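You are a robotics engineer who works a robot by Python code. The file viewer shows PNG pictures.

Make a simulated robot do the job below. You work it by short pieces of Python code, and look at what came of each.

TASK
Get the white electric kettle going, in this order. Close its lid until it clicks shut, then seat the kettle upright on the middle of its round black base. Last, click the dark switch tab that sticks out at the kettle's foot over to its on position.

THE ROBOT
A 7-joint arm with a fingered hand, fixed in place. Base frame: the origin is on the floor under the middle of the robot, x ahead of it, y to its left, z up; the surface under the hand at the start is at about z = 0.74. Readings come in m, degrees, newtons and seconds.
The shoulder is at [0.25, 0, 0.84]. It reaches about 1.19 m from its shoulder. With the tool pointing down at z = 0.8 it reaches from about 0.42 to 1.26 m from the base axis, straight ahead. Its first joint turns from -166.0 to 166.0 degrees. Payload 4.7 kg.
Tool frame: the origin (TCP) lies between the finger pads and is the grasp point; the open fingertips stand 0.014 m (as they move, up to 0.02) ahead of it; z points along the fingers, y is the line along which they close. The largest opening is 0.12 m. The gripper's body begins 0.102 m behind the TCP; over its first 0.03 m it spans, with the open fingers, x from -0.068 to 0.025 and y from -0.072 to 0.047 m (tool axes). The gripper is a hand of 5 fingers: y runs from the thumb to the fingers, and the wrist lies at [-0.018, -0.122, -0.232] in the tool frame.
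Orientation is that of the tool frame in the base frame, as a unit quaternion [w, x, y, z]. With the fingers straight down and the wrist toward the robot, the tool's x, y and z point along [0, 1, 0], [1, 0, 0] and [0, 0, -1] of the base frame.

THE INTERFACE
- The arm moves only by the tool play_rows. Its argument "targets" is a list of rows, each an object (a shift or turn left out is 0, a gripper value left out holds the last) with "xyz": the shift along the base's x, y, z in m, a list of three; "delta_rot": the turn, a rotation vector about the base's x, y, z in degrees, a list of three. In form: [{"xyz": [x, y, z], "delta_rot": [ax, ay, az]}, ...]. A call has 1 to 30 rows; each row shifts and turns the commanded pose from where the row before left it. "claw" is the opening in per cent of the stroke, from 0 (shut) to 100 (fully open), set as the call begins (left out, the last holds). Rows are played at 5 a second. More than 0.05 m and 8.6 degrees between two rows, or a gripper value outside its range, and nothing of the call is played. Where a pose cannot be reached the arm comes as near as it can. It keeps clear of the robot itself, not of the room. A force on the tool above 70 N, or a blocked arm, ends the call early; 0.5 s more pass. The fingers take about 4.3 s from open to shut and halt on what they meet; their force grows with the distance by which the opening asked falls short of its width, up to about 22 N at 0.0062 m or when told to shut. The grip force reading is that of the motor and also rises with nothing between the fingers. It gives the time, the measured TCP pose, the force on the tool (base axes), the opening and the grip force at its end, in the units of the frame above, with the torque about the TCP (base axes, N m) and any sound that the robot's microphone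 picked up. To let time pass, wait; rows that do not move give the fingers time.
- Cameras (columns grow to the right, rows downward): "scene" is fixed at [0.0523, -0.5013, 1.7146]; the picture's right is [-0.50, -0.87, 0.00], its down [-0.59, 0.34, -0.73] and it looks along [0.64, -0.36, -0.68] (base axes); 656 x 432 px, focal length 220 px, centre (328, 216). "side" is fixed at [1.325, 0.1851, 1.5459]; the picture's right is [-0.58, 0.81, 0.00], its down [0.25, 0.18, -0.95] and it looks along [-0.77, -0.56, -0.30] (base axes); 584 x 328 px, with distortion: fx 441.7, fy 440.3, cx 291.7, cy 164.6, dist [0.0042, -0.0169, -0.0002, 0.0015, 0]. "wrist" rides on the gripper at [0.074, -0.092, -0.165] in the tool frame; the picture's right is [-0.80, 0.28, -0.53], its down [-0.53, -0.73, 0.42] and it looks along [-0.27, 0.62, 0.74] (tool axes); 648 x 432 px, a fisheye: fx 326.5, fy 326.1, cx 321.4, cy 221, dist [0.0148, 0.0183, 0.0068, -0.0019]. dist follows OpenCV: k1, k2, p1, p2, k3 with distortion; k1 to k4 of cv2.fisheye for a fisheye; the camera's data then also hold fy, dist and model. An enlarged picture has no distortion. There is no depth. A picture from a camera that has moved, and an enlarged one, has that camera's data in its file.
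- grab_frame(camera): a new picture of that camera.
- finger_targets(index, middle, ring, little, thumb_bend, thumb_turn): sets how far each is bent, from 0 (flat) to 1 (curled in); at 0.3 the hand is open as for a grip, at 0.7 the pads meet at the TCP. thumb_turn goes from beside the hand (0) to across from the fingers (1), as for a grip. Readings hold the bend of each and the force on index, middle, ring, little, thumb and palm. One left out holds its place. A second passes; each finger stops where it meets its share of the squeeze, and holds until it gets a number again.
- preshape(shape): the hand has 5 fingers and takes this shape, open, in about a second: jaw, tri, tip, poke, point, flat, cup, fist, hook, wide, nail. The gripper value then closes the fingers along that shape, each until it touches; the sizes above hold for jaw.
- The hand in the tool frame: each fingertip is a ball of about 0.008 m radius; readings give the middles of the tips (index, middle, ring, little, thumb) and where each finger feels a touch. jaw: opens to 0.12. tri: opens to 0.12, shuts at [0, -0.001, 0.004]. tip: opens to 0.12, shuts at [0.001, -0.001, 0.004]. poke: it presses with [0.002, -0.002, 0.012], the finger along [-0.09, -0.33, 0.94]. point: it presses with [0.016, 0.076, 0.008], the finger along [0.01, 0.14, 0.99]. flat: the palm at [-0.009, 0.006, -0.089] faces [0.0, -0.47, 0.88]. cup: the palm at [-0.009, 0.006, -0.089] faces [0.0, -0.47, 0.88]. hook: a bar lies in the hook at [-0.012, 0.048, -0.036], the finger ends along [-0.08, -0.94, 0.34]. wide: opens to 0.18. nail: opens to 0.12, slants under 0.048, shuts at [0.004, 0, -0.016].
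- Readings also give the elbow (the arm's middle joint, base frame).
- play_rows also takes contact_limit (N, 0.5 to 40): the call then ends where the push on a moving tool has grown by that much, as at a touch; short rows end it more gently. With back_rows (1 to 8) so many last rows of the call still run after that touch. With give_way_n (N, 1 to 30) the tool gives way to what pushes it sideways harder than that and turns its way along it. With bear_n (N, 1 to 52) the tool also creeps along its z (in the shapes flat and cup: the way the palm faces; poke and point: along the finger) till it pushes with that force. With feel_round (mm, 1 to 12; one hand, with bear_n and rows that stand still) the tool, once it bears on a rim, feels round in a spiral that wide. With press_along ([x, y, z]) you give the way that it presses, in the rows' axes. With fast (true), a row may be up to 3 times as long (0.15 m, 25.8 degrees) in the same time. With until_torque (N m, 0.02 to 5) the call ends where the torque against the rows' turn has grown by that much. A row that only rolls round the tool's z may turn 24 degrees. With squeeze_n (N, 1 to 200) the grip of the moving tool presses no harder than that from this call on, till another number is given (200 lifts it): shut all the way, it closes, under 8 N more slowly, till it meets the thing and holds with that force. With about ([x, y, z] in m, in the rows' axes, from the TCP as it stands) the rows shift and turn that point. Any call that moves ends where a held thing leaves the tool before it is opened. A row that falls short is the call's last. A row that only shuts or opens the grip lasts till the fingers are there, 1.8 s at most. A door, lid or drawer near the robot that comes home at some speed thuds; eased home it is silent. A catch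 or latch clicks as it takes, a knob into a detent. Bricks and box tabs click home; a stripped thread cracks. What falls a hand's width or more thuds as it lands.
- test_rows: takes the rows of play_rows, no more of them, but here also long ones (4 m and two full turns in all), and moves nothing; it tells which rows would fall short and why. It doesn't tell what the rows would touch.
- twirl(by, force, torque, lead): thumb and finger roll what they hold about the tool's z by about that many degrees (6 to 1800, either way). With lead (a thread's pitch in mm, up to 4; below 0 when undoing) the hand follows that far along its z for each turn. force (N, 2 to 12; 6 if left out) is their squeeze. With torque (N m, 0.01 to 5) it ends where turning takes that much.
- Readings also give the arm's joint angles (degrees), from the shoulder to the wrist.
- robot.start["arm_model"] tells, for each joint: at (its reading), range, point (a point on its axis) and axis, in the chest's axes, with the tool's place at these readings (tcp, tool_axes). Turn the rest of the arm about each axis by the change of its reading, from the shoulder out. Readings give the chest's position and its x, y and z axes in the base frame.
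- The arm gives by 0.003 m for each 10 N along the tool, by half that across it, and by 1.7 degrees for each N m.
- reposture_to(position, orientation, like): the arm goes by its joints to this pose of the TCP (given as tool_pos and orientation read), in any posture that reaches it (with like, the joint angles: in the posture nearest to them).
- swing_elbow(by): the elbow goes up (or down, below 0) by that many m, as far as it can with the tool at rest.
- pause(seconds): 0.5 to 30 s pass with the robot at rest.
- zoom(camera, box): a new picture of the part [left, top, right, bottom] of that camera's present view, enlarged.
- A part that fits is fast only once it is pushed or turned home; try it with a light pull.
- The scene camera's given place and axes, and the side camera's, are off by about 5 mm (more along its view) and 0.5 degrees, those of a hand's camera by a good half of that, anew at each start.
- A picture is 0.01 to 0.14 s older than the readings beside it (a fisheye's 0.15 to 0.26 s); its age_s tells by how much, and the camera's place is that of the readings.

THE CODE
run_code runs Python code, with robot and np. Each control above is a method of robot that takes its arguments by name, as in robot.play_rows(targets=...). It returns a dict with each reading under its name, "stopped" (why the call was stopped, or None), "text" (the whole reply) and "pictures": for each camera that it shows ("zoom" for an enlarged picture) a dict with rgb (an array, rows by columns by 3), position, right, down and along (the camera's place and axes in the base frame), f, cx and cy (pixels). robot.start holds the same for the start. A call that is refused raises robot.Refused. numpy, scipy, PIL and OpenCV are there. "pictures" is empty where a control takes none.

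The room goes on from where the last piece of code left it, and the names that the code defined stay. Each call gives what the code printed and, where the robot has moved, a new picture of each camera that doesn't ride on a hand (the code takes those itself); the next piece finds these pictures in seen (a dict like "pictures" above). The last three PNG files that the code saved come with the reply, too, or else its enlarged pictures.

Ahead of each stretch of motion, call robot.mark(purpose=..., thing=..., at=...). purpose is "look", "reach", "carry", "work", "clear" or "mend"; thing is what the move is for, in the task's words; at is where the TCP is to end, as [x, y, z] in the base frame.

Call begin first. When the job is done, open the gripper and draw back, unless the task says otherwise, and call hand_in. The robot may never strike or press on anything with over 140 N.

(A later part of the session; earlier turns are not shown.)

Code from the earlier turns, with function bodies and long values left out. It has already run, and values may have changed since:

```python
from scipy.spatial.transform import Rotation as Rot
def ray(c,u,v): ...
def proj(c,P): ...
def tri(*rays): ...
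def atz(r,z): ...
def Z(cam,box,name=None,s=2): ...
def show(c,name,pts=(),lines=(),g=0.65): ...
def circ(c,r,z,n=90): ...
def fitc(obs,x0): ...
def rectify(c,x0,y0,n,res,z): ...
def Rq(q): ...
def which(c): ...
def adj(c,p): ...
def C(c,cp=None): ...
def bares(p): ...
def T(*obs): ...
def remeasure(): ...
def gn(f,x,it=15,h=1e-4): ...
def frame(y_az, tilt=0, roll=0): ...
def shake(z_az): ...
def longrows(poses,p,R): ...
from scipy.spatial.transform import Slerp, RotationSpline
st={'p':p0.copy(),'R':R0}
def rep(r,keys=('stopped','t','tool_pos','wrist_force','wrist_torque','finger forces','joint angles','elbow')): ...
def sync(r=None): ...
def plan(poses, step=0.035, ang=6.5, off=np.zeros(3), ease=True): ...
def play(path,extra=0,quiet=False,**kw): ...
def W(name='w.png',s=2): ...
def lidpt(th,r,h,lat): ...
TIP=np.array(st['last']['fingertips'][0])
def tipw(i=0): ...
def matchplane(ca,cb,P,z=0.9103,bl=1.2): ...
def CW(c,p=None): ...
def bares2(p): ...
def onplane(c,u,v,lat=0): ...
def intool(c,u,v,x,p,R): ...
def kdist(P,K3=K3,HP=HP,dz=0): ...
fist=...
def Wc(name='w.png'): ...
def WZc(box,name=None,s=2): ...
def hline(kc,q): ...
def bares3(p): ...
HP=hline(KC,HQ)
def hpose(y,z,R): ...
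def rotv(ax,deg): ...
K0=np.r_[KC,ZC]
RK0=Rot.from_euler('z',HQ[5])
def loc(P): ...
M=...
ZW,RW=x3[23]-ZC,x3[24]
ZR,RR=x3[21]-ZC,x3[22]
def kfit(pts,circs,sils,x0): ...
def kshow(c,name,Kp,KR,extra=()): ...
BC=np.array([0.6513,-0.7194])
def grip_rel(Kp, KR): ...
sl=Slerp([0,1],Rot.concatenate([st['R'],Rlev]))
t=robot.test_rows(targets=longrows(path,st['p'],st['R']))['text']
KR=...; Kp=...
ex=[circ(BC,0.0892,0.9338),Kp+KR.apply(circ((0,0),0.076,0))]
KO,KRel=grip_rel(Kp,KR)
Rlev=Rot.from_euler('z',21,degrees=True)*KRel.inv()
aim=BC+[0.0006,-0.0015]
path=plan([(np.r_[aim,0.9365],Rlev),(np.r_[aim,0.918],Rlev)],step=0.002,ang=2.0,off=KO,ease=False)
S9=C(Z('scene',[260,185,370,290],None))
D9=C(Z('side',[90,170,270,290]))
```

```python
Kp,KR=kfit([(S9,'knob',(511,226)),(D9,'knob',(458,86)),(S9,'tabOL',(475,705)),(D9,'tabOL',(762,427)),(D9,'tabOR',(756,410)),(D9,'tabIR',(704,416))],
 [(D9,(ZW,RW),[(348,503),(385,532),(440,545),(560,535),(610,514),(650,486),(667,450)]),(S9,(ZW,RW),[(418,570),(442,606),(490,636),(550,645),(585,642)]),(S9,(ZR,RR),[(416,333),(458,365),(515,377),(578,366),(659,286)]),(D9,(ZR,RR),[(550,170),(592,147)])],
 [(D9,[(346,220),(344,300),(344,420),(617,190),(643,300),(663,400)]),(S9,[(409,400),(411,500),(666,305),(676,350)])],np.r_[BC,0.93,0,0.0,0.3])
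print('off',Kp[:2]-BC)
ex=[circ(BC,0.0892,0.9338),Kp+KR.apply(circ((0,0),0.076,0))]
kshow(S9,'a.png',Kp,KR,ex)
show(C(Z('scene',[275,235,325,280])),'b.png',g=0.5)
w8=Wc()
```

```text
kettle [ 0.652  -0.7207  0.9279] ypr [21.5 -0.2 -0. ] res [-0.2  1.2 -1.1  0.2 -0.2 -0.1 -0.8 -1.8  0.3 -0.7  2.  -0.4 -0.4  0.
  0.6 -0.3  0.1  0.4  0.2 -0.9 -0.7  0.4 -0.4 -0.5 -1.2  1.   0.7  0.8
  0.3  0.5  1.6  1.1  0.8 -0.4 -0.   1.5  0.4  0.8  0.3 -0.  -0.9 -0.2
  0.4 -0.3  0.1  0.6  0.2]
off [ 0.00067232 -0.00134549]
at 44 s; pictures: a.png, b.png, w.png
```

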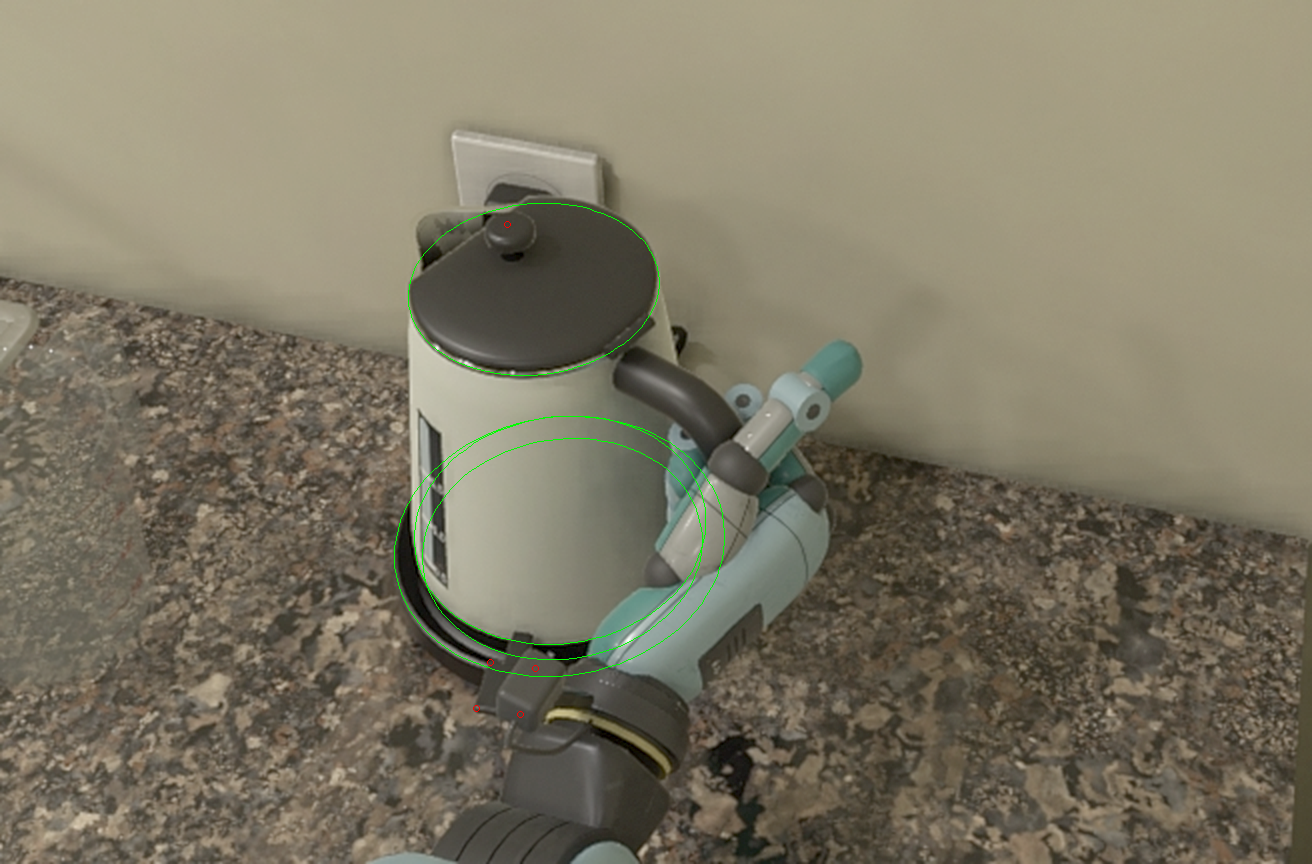

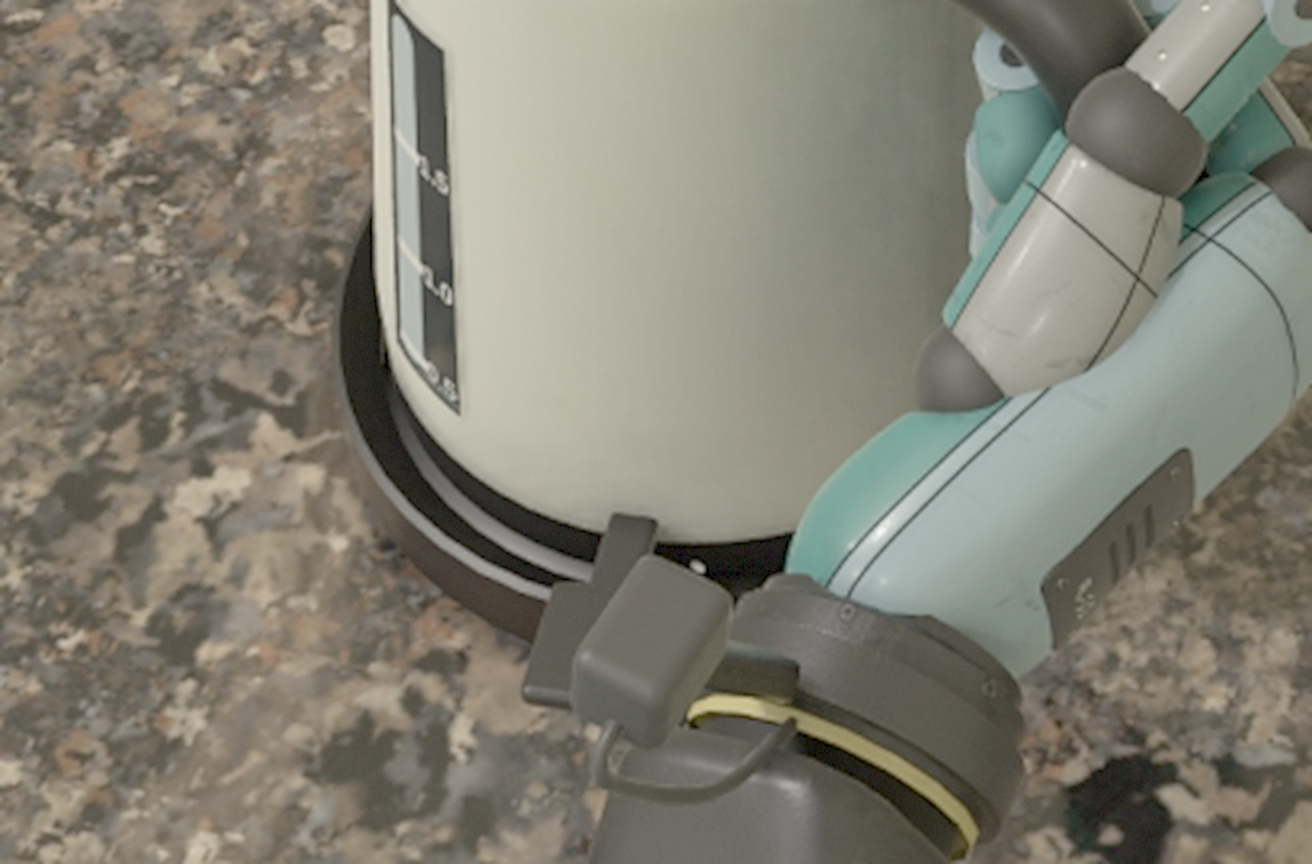

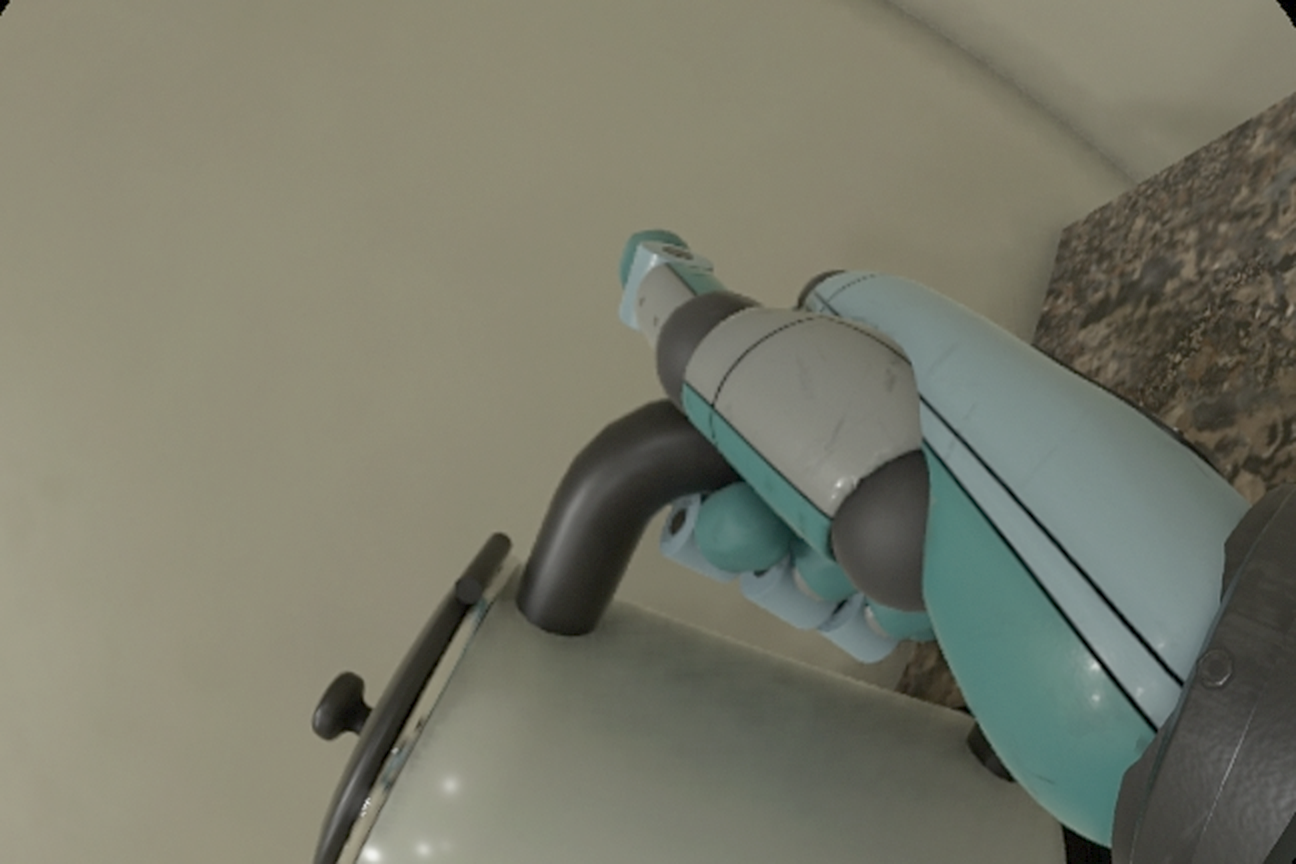

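```python
HPl=RK0.inv().apply(HP-K0);HPn=Kp+KR.apply(HPl)
Ht=st['R'].inv().apply(HPn-st['p']);print(Ht[20:190:12].round(3))
tabc=Kp+KR.apply(np.mean([M[k] for k in M if k.startswith('tab')],0));tdir=np.r_[tabc[:2]-Kp[:2],0];tdir/=np.linalg.norm(tdir);print(tabc,np.degrees(np.arctan2(tdir[1],tdir[0])))
hooktips=np.array([[0.009,0.04,-0.0183],[-0.0118,0.0444,-0.0126],[-0.0334,0.0366,-0.019],[-0.0552,0.0251,-0.0357],[0.0585,0.0579,-0.05],[0.038,0.007,-0.082],[0.048,0.03,-0.066]])
Rc=st['R'];pc=st['p']+[0,0,-0.004]
dkn=KR.apply([1,0,0])
out=np.array([np.cos(np.radians(8)),np.sin(np.radians(8)),0])
RT=frame(-42,3)
sl=Slerp([0,1],Rot.concatenate([Rc,RT]))
ptab=tabc+0.003*tdir+[0,0,0.05]-RT.apply(TIP)
poses=[(pc-0.07*out,Rc),(pc-0.115*out+[0,0.06,0],sl(0.35)),(ptab,RT)]
sv=st['p'];st['p']=pc;path=plan(poses,step=0.02,ang=6);st['p']=sv
for p,R in path:
    wr=p+R.apply([-0.018,-0.122,-0.232]); print(p.round(3),np.round(np.array(kdist(p+R.apply(hooktips),np.r_[Kp[:2],0],HPn,0.016))-0.009,3),np.round(kdist(p+R.apply(fist),np.r_[Kp[:2],0],HPn,0.016),3),wr.round(3),(p+R.apply(fist))[:,2].min().round(3))
print(robot.test_rows(targets=longrows(path,st['p'],st['R']))['text'])
```

```text
[[ 0.03  -0.025 -0.025]
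 [ 0.032 -0.017 -0.036]
 [ 0.033 -0.008 -0.048]
 [ 0.022  0.002 -0.065]
 [ 0.006  0.003 -0.072]
 [-0.004  0.002 -0.074]
 [-0.013  0.001 -0.076]
 [-0.023  0.    -0.078]
 [-0.032 -0.    -0.08 ]
 [-0.041 -0.001 -0.082]
 [-0.051 -0.002 -0.084]
 [-0.06  -0.003 -0.086]
 [-0.07  -0.003 -0.089]
 [-0.089 -0.009 -0.087]
 [-0.101 -0.022 -0.073]]
[ 0.56578062 -0.65092903  0.95149277] 140.99205596651615
[ 0.599 -0.784  1.081] [0.039 0.008 0.124] [0.008 0.006 0.102] [ 0.416 -0.612  1.003] 0.987
[ 0.583 -0.787  1.081] [0.053 0.023 0.137] [0.024 0.004 0.118] [ 0.399 -0.615  1.003] 0.987
[ 0.561 -0.79   1.081] [0.072 0.026 0.155] [ 0.046 -0.005  0.138] [ 0.378 -0.618  1.003] 0.987
[ 0.544 -0.791  1.081] [0.087 0.032 0.169] [0.062 0.003 0.153] [ 0.36  -0.62   1.003] 0.987
[ 0.532 -0.791  1.081] [0.098 0.04  0.176] [0.077 0.018 0.163] [ 0.343 -0.624  1.01 ] 0.989
[ 0.523 -0.787  1.081] [0.108 0.048 0.18 ] [0.095 0.031 0.168] [ 0.321 -0.629  1.024] 0.995
[ 0.514 -0.78   1.081] [0.114 0.049 0.182] [0.107 0.038 0.172] [ 0.301 -0.631  1.04 ] 1.001
[ 0.506 -0.772  1.081] [0.116 0.047 0.182] [0.113 0.045 0.174] [ 0.285 -0.632  1.057] 1.009
[ 0.499 -0.761  1.081] [0.115 0.045 0.18 ] [0.114 0.051 0.175] [ 0.272 -0.63   1.075] 1.016
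[ 0.495 -0.751  1.081] [0.112 0.042 0.176] [0.112 0.052 0.173] [ 0.262 -0.629  1.094] 1.021
[ 0.493 -0.741  1.081] [0.107 0.039 0.171] [0.103 0.044 0.164] [ 0.258 -0.628  1.113] 1.027
[ 0.493 -0.732  1.081] [0.101 0.034 0.165] [0.093 0.033 0.154] [ 0.257 -0.627  1.132] 1.033
[ 0.493 -0.723  1.079] [0.095 0.03  0.156] [0.082 0.021 0.145] [ 0.259 -0.626  1.15 ] 1.037
[ 0.493 -0.714  1.077] [0.089 0.028 0.145] [0.072 0.008 0.137] [ 0.263 -0.624  1.167] 1.04
[ 0.493 -0.705  1.073] [0.08  0.027 0.133] [ 0.063 -0.003  0.131] [ 0.269 -0.622  1.183] 1.043
[ 0.493 -0.695  1.068] [0.068 0.028 0.122] [0.054 0.    0.126] [ 0.277 -0.618  1.197] 1.044
[ 0.493 -0.686  1.063] [0.057 0.031 0.113] [0.046 0.008 0.123] [ 0.287 -0.614  1.21 ] 1.045
[ 0.493 -0.676  1.056] [0.049 0.037 0.105] [0.039 0.017 0.123] [ 0.299 -0.608  1.22 ] 1.046
[ 0.493 -0.666  1.049] [0.043 0.044 0.101] [0.034 0.03  0.121] [ 0.313 -0.602  1.229] 1.045
[ 0.494 -0.655  1.042] [0.041 0.052 0.101] [0.031 0.045 0.121] [ 0.328 -0.594  1.236] 1.044
[ 0.494 -0.645  1.033] [0.04  0.062 0.106] [0.03  0.058 0.125] [ 0.345 -0.585  1.241] 1.037
[ 0.495 -0.634  1.024] [0.043 0.071 0.115] [0.032 0.065 0.129] [ 0.363 -0.575  1.244] 1.023
[ 0.495 -0.623  1.015] [0.049 0.08  0.128] [0.034 0.068 0.131] [ 0.382 -0.564  1.245] 1.008
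[ 0.496 -0.615  1.008] [0.054 0.086 0.139] [0.036 0.069 0.135] [ 0.396 -0.556  1.244] 0.998
[ 0.496 -0.612  1.005] [0.056 0.089 0.144] [0.037 0.069 0.138] [ 0.403 -0.552  1.243] 0.993
every row is in reach
fingertips at the last pose, as now bent (base frame): [[0.495, -0.599, 1.076], [0.484, -0.615, 1.087], [0.469, -0.63, 1.09], [0.461, -0.65, 1.073], [0.577, -0.62, 1.055]]
at 44 s; pictures: scene, side
```

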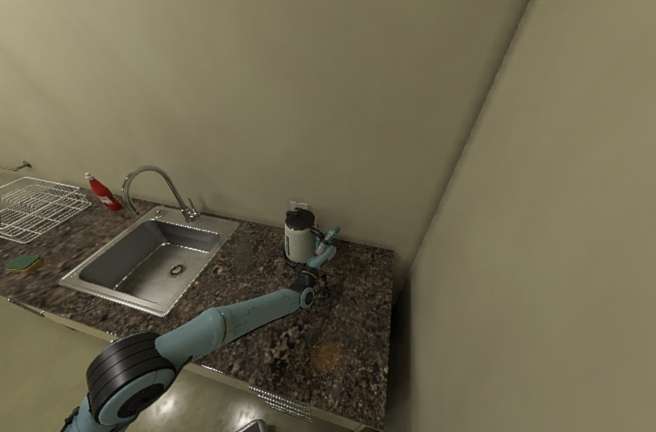

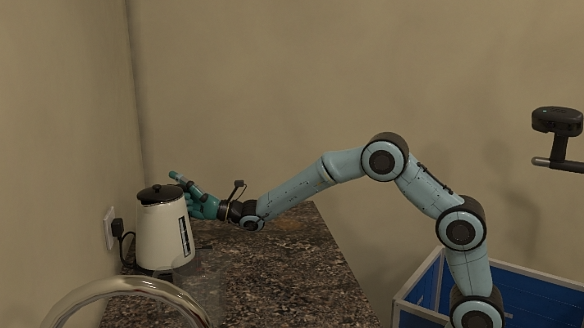

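```python
robot.mark(purpose='clear',thing="the kettle's handle",at=list(map(float,pc-0.09*out)))
r=play([(st['p']+[0,0,-0.002],Rc),(st['p']+[0,0,-0.003],Rc),(st['p']+[0,0,-0.004],Rc)],extra=8,claw=100)
S9=C(Z('scene',[260,185,370,290],None));kshow(S9,'a.png',Kp,KR,ex)
D9=C(Z('side',[90,170,270,290]));kshow(D9,'b.png',Kp,KR,ex)
w8=Wc()
```

```text
t: 46.9
tool_pos: [0.6044, -0.7798, 1.0872]
orientation: [0.134, 0.618, -0.049, 0.773]
wrist_force: [-4.5, -1.1, -0.3]
mean force: [-4.52, -0.45, -0.08]
wrist_torque: [-0.02, 0.35, 0.0]
grip_width: 0.04
finger_force: 0.1
shape: hook
bend: [0.59, 0.52, 0.57, 0.67, 0.77, 0.13]
finger forces: [0.0, 0.0, 0.0, 0.0, 0.1, 4.6]
fingertips: [[0.0101, 0.0388, -0.0201], [-0.012, 0.0424, -0.0115], [-0.0344, 0.0367, -0.0183], [-0.0565, 0.0263, -0.0359], [0.058, 0.0582, -0.0496]]
joint angles: [74.2, 15.3, 27.2, 83.8, 153.6, 54.1, -64.3]
elbow: [0.3238, -0.249, 1.2244]
joints allow a turn about the tool's z of: [190.0, -150.0]
chest position: [0.2498, -0.0001, 0.8394]
chest axes: [[1.0, 0.0, 0.0001], [0.0, 1.0, 0.0002], [-0.0001, -0.0002, 1.0]]
at 47 s; pictures: scene, side, a.png, b.png, w.png
```

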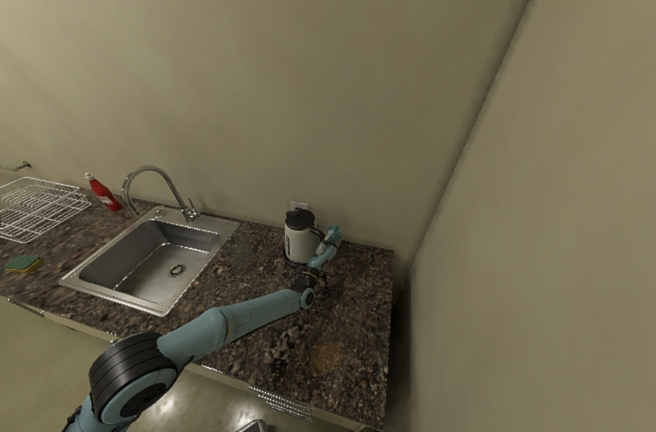

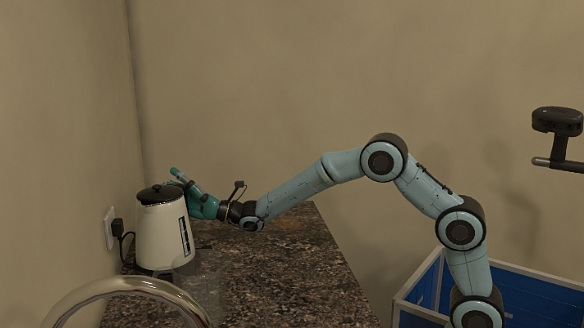

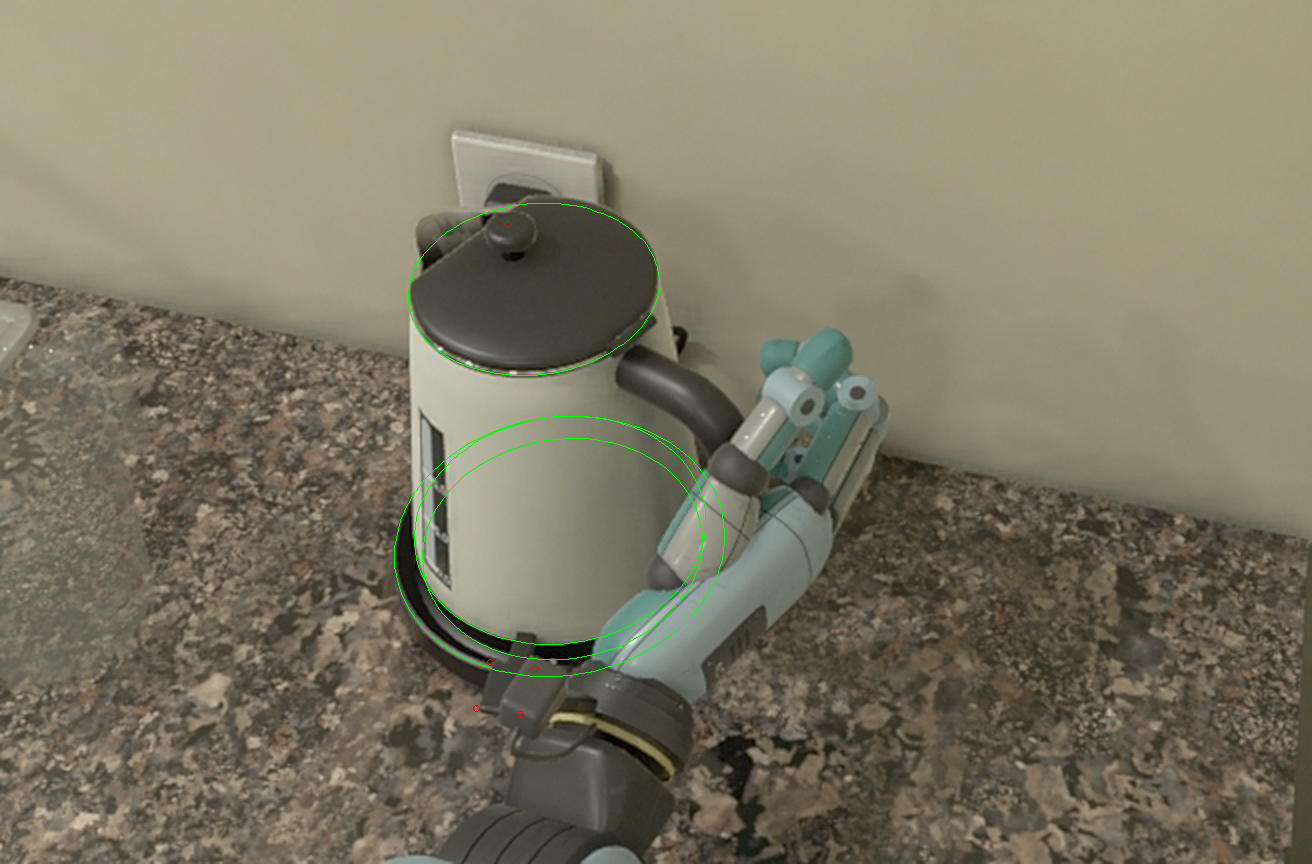

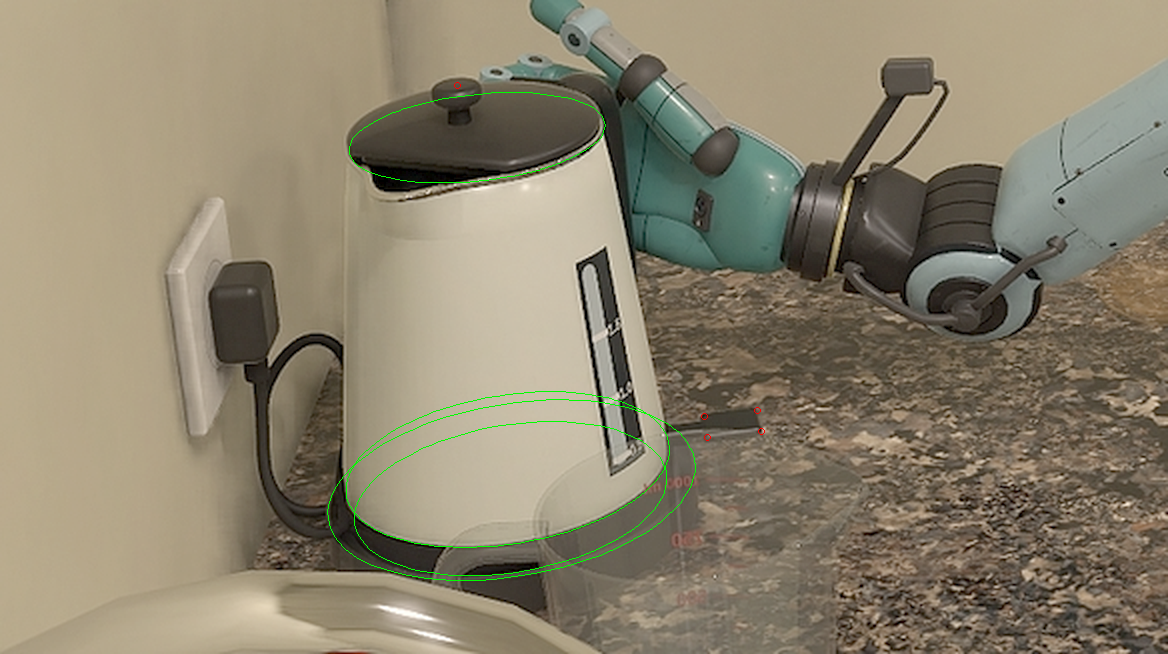

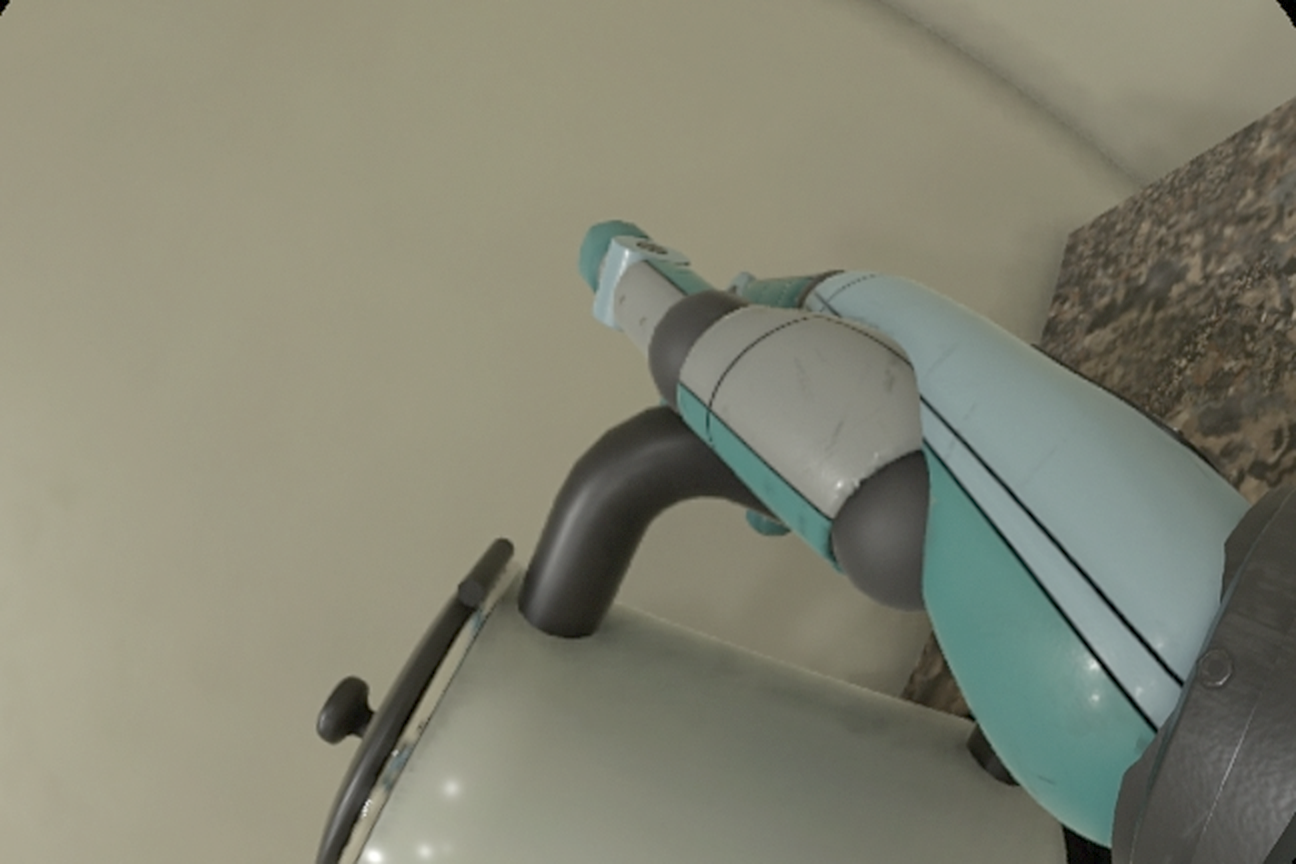

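```python
sync();pc=st['p'].copy();Rc=st['R']
sl=Slerp([0,1],Rot.concatenate([Rc,RT]))
ptab=tabc+0.004*tdir+[0,0,0.042]-RT.apply(TIP)
poses=[(pc-0.07*out,Rc),(pc-0.125*out+[0,0.06,-0.003],sl(0.35)),(ptab,RT)]
path=plan(poses,step=0.022,ang=6.5)
print(np.min([np.array(kdist(p+R.apply(hooktips),np.r_[Kp[:2],0],HPn,0.016))-0.009 for p,R in path[1:]],0))
t=robot.test_rows(targets=longrows(path,st['p'],st['R']))['text'];print(len(path),t)
if 'every row is in reach' in t:
    robot.mark(purpose='reach',thing="the switch tab",at=list(map(float,ptab)))
    r=play(path)
    if not r['stopped']:
        r=robot.preshape(shape='point');rep(r)
    S9=C(Z('scene',[260,195,370,300],None));kshow(S9,'a.png',Kp,KR,ex)
    D9=C(Z('side',[100,170,280,290]));kshow(D9,'b.png',Kp,KR,ex)
    w8=Wc(None);kshow(w8,'w.png',Kp,KR,ex)
```

```text
[0.04632348 0.02370911 0.11002427]
23 every row is in reach
fingertips at the last pose, as now bent (base frame): [[0.535, -0.632, 1.009], [0.523, -0.651, 1.001], [0.503, -0.663, 1.007], [0.481, -0.673, 1.026], [0.582, -0.61, 1.038]]
t: 51.9
tool_pos: [0.4989, -0.612, 0.9914]
orientation: [-0.021, 0.915, 0.403, -0.008]
wrist_force: [0.5, 0.4, -0.3]
wrist_torque: [0.01, 0.0, 0.01]
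grip_width: 0.04
finger_force: 0.0
shape: hook
bend: [0.59, 0.52, 0.57, 0.67, 0.77, 0.13]
finger forces: [0.0, 0.0, 0.0, 0.1, 0.0, 0.0]
fingertips: [[0.0101, 0.0388, -0.0201], [-0.012, 0.0424, -0.0115], [-0.0344, 0.0367, -0.0183], [-0.0565, 0.0263, -0.0359], [0.058, 0.0582, -0.0496]]
joint angles: [74.4, 5.5, 13.6, 85.9, 24.1, 47.5, -44.1]
elbow: [0.2855, -0.1364, 1.2972]
joints allow a turn about the tool's z of: [150.0, -100.0]
chest position: [0.2499, -0.0001, 0.8394]
chest axes: [[1.0, -0.0001, -0.0001], [0.0001, 1.0, 0.0001], [0.0001, -0.0001, 1.0]]
t: 53.5
tool_pos: [0.4991, -0.6119, 0.9917]
orientation: [-0.022, 0.915, 0.403, -0.007]
wrist_force: [0.6, -0.3, 0.2]
wrist_torque: [-0.02, 0.01, 0.02]
grip_width: 0.1139
finger_force: 0.0
shape: point
bend: [0.28, 0.98, 0.97, 0.97, 1.0, 0.61]
finger forces: [0.0, 0.1, 0.0, 0.0, 0.0, 0.0]
fingertips: [[0.0169, 0.0751, -0.0016], [-0.0112, -0.0094, -0.0649], [-0.0286, -0.0127, -0.068], [-0.0455, -0.013, -0.0741], [0.022, 0.039, -0.0323]]
joint angles: [74.4, 5.5, 13.6, 85.9, 24.1, 47.5, -44.0]
elbow: [0.2911, -0.1375, 1.301]
chest position: [0.2499, -0.0001, 0.8394]
chest axes: [[1.0, 0.0001, -0.0001], [-0.0001, 1.0, 0.0001], [0.0001, -0.0001, 1.0]]
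at 54 s; pictures: scene, side, a.png, b.png, w.png
```

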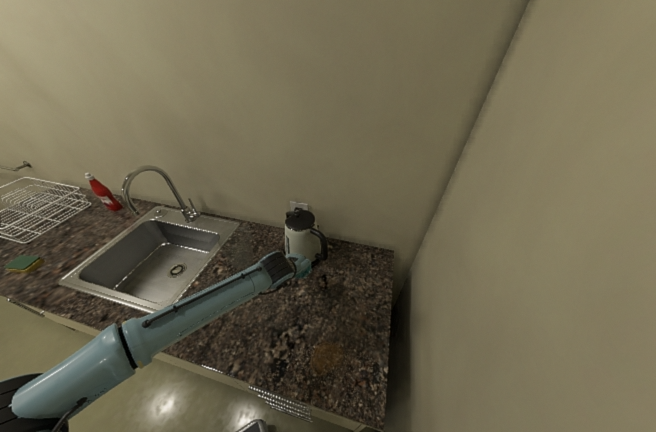

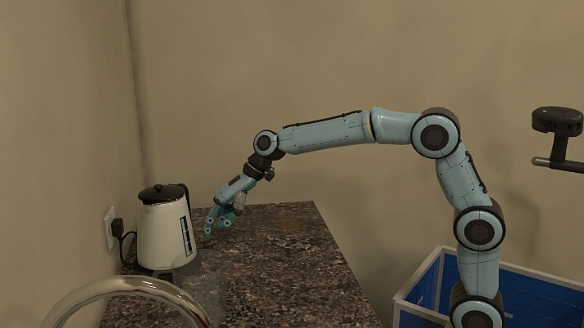

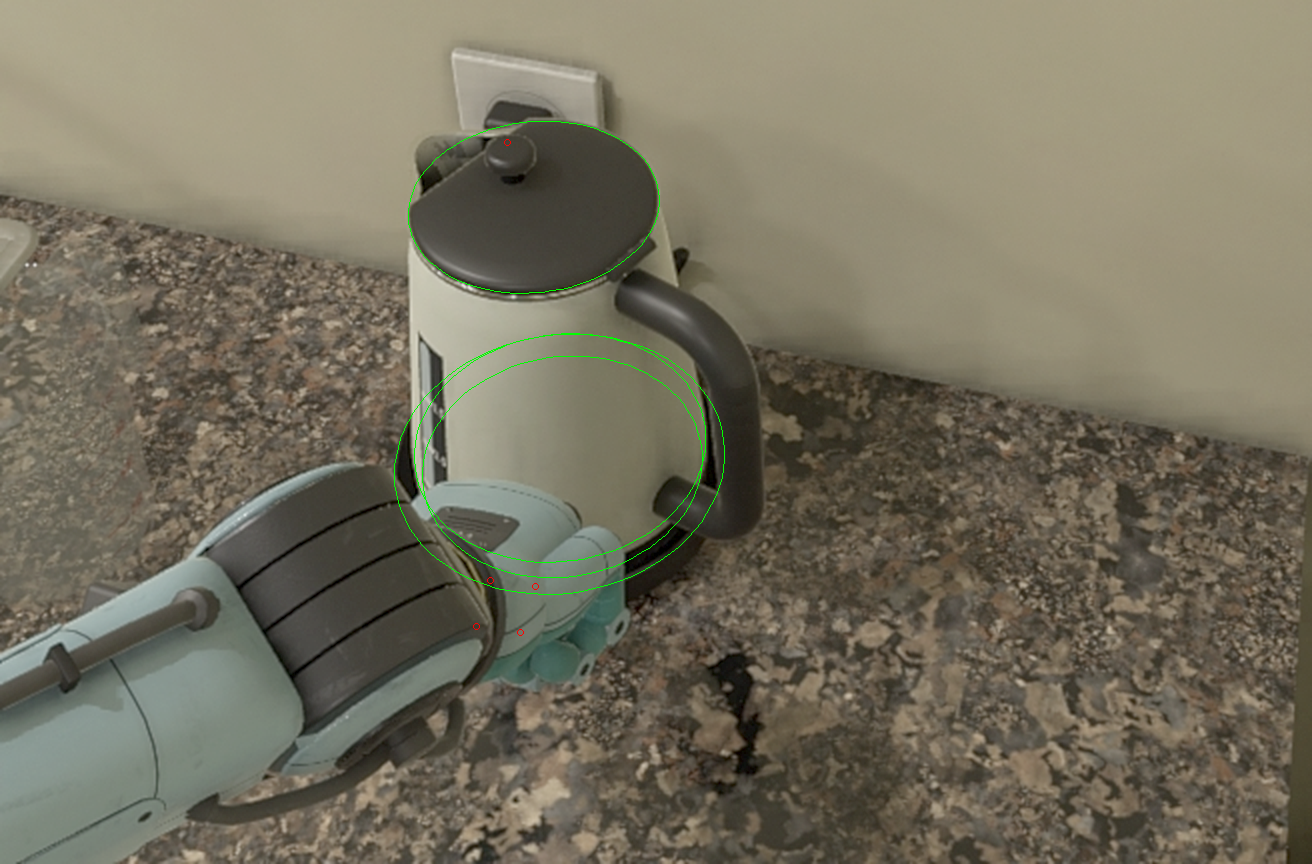

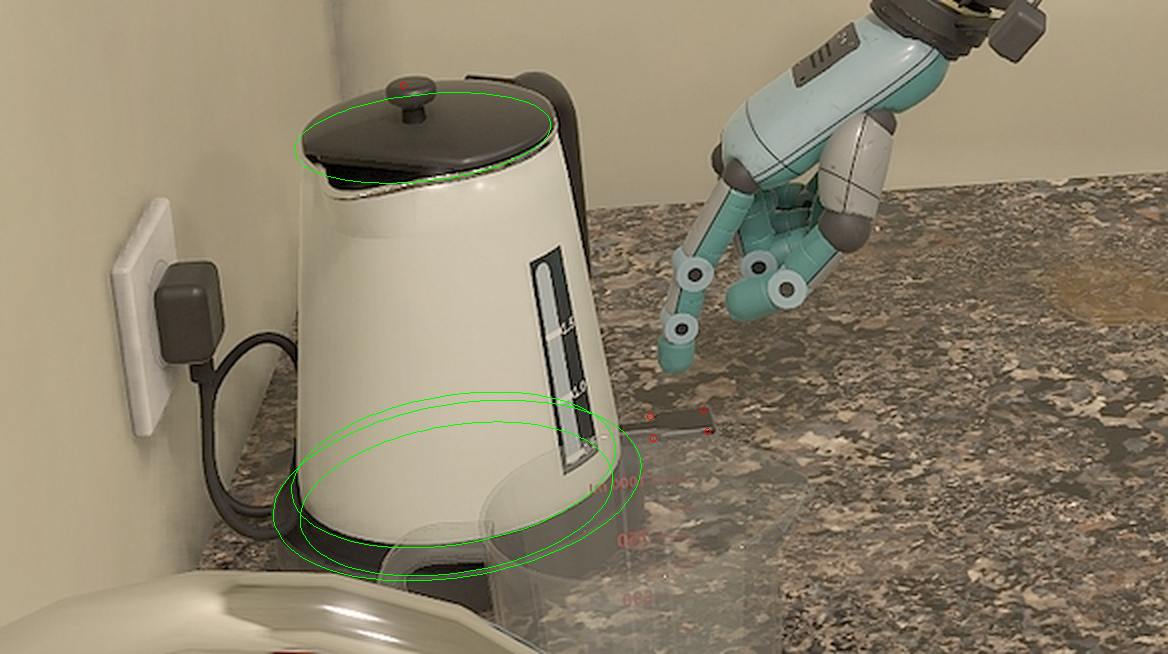

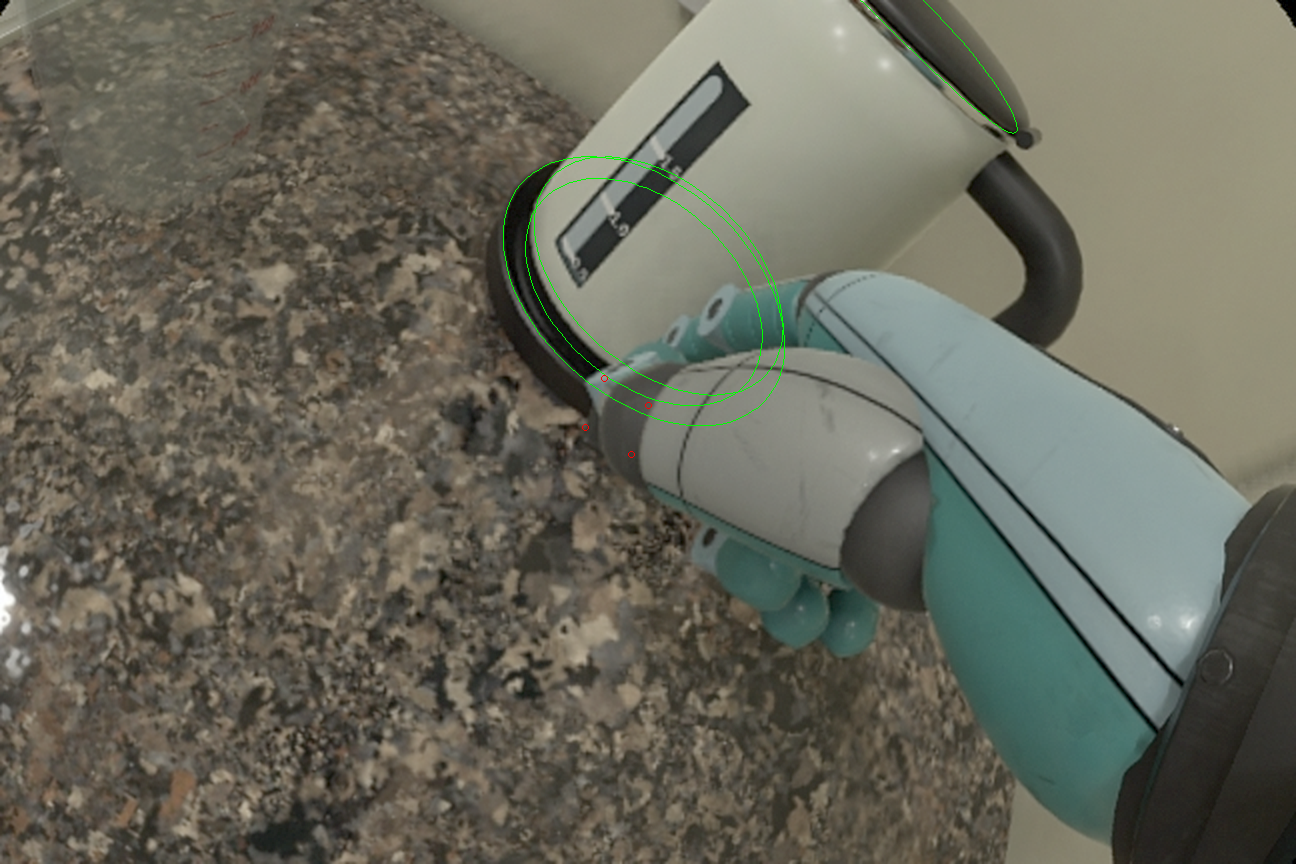

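```python
Kp,KR=kfit([(S9,'knob',(512,150)),(D9,'knob',(411,85)),(D9,'tabOL',(715,426)),(D9,'tabOR',(707,408)),(D9,'tabIR',(657,415))],
 [(D9,(ZW,RW),[(301,501),(335,530),(390,545),(510,534),(565,511),(603,484),(619,450)]),(S9,(ZW,RW),[(630,552),(660,535)]),(S9,(ZR,RR),[(416,257),(458,289),(515,301),(578,290),(659,210)]),(D9,(ZR,RR),[(503,169),(545,146)]),(w8,(ZW,RW),[(533,230),(543,285),(570,330),(600,360)])],
 [(D9,[(300,220),(298,300),(297,420),(571,190),(597,300),(615,400)]),(S9,[(409,324),(411,424),(666,229),(676,274),(697,380)]),(w8,[(600,120),(680,35),(900,240),(950,203)])],np.r_[BC,0.93,0,0.0,0.38])
print('off',Kp[:2]-BC)
tabc=Kp+KR.apply(np.mean([M[k] for k in M if k.startswith('tab')],0));print(tabc,tipw())
Tb=C(Z('side',[180,222,240,262]));show(Tb,'b.png',pts=[tabc,tipw()])
WZc([220,60,340,230],'a.png');
```

```text
kettle [ 0.6488 -0.7191  0.9267] ypr [23.4 -0.1  0. ] res [-0.7  1.3 -1.7 -0.5  0.8  0.1 -0.1  1.  -0.6 -0.2 -0.4  0.6  0.3 -0.3
 -0.3 -0.  -1.4 -0.9 -0.8 -1.6 -1.4 -1.6  0.6  1.2  1.5  0.8  0.4 -0.8
 -0.2  0.7 -0.2 -0.5  1.   1.7  1.8  0.5  0.   0.2 -0.1  0.4  0.  -0.4
 -0.1  0.5  0.1 -0.2 -0.1 -0.7 -5.  -0.7]
off [-0.0025072   0.00029873]
[ 0.56034977 -0.6522203   0.95046572] [ 0.56591182 -0.65012623  0.9899348 ]
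at 54 s; pictures: b.png, a.png
```

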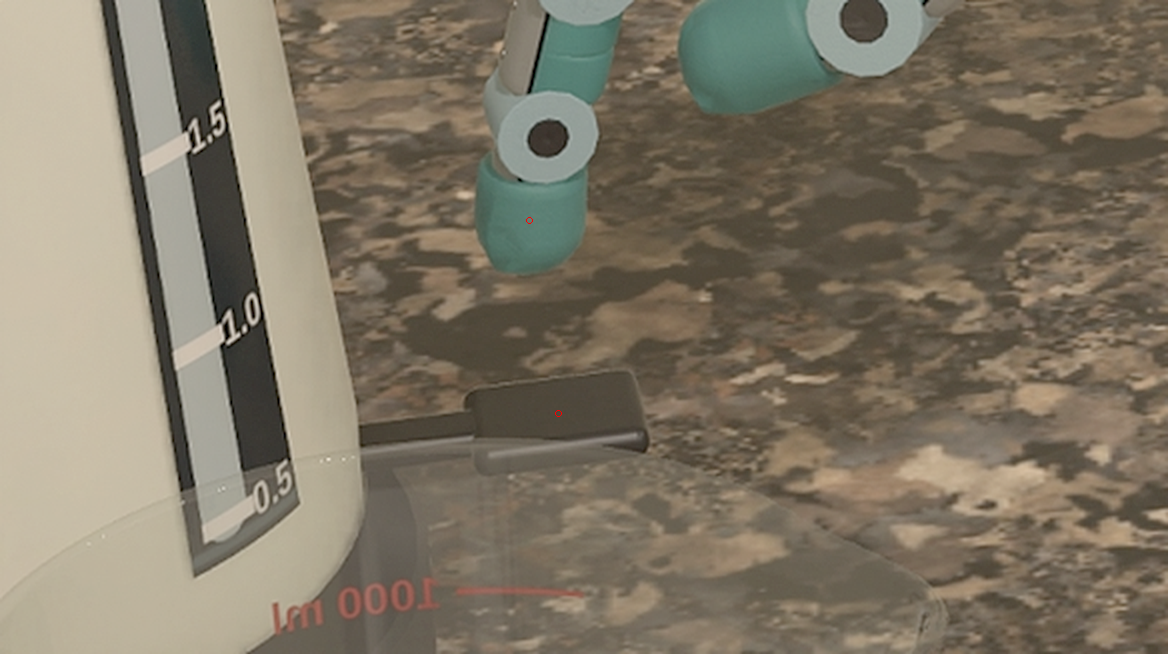

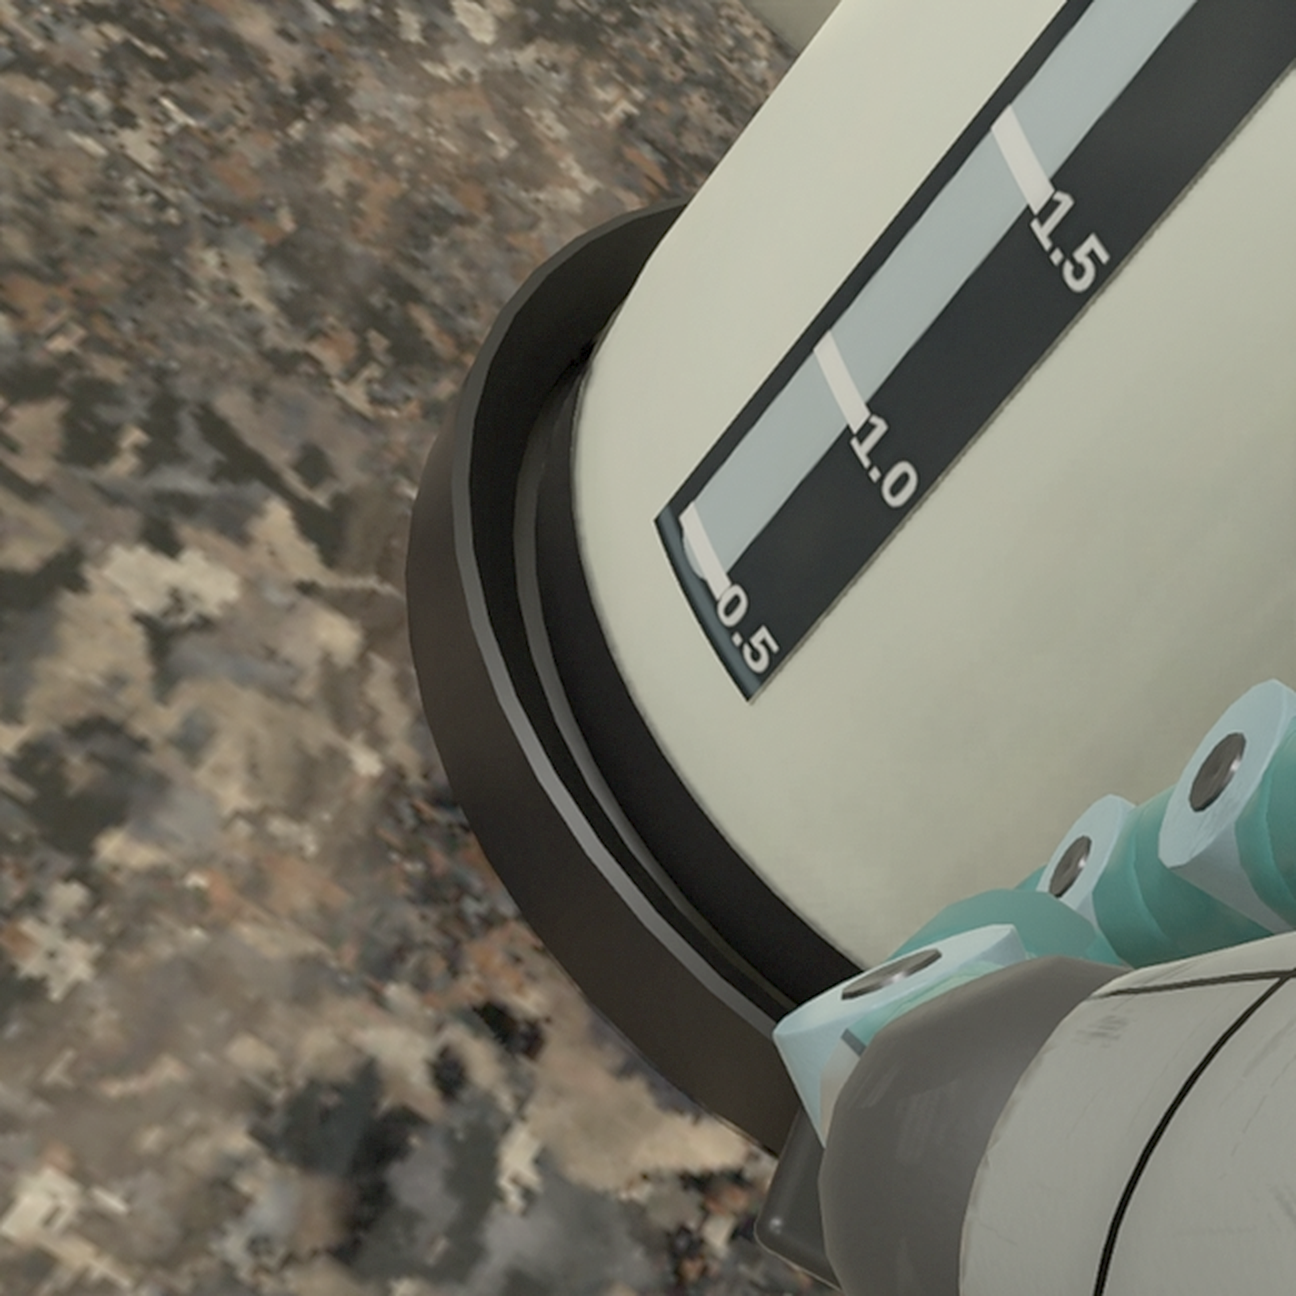

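```python
TIP=np.array(st['last']['fingertips'][0])
tp=tabc+0.001*tdir
robot.mark(purpose='work',thing="the switch tab",at=list(map(float,tp+[0,0,-0.004]-RT.apply(TIP))))
path=plan([(tp+[0,0,0.016],RT)],step=0.005,off=TIP,ease=False)
path+=[(tp+[0,0,0.016-0.002*i]-RT.apply(TIP),RT) for i in range(1,13)]
r=play(path,contact_limit=9)
print(tipw())
Ta=C(Z('side',[180,222,240,262]));show(Ta,'b.png',pts=[tabc,tipw()])
D9=C(Z('side',[100,170,280,290]));kshow(D9,'a.png',Kp,KR)
```

```text
t: 57.4
tool_pos: [0.4936, -0.616, 0.9525]
orientation: [-0.016, 0.914, 0.405, -0.007]
wrist_force: [-0.9, 0.3, 3.4]
wrist_torque: [-0.12, -0.2, 0.02]
grip_width: 0.0
finger_force: 0.0
shape: point
bend: [0.28, 1.0, 1.0, 1.0, 0.99, 0.87]
finger forces: [2.8, 0.0, 0.0, 0.1, 0.0, 0.1]
fingertips: [[0.0157, 0.0747, -0.0004], [-0.0117, -0.0087, -0.0693], [-0.0292, -0.0116, -0.0735], [-0.0437, -0.0115, -0.0796], [0.0216, 0.0377, -0.0315]]
touch: [[0.0165, 0.0821, 0.0061], -, -, -, -]
joint angles: [75.1, 5.1, 16.3, 88.4, 27.3, 43.0, -48.5]
elbow: [0.2894, -0.1443, 1.292]
joints allow a turn about the tool's z of: [160.0, -110.0]
chest position: [0.2498, 0.0, 0.8394]
chest axes: [[1.0, 0.0, 0.0], [0.0, 1.0, 0.0], [0.0, 0.0, 1.0]]
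heard: click
stopped in row 17: the force on the tool changed by as much as was asked; the commanded pose now lies on the row's line, as far along as the tool got
[ 0.55945879 -0.65452908  0.95029324]
at 57 s; pictures: scene, side, b.png, a.png
```

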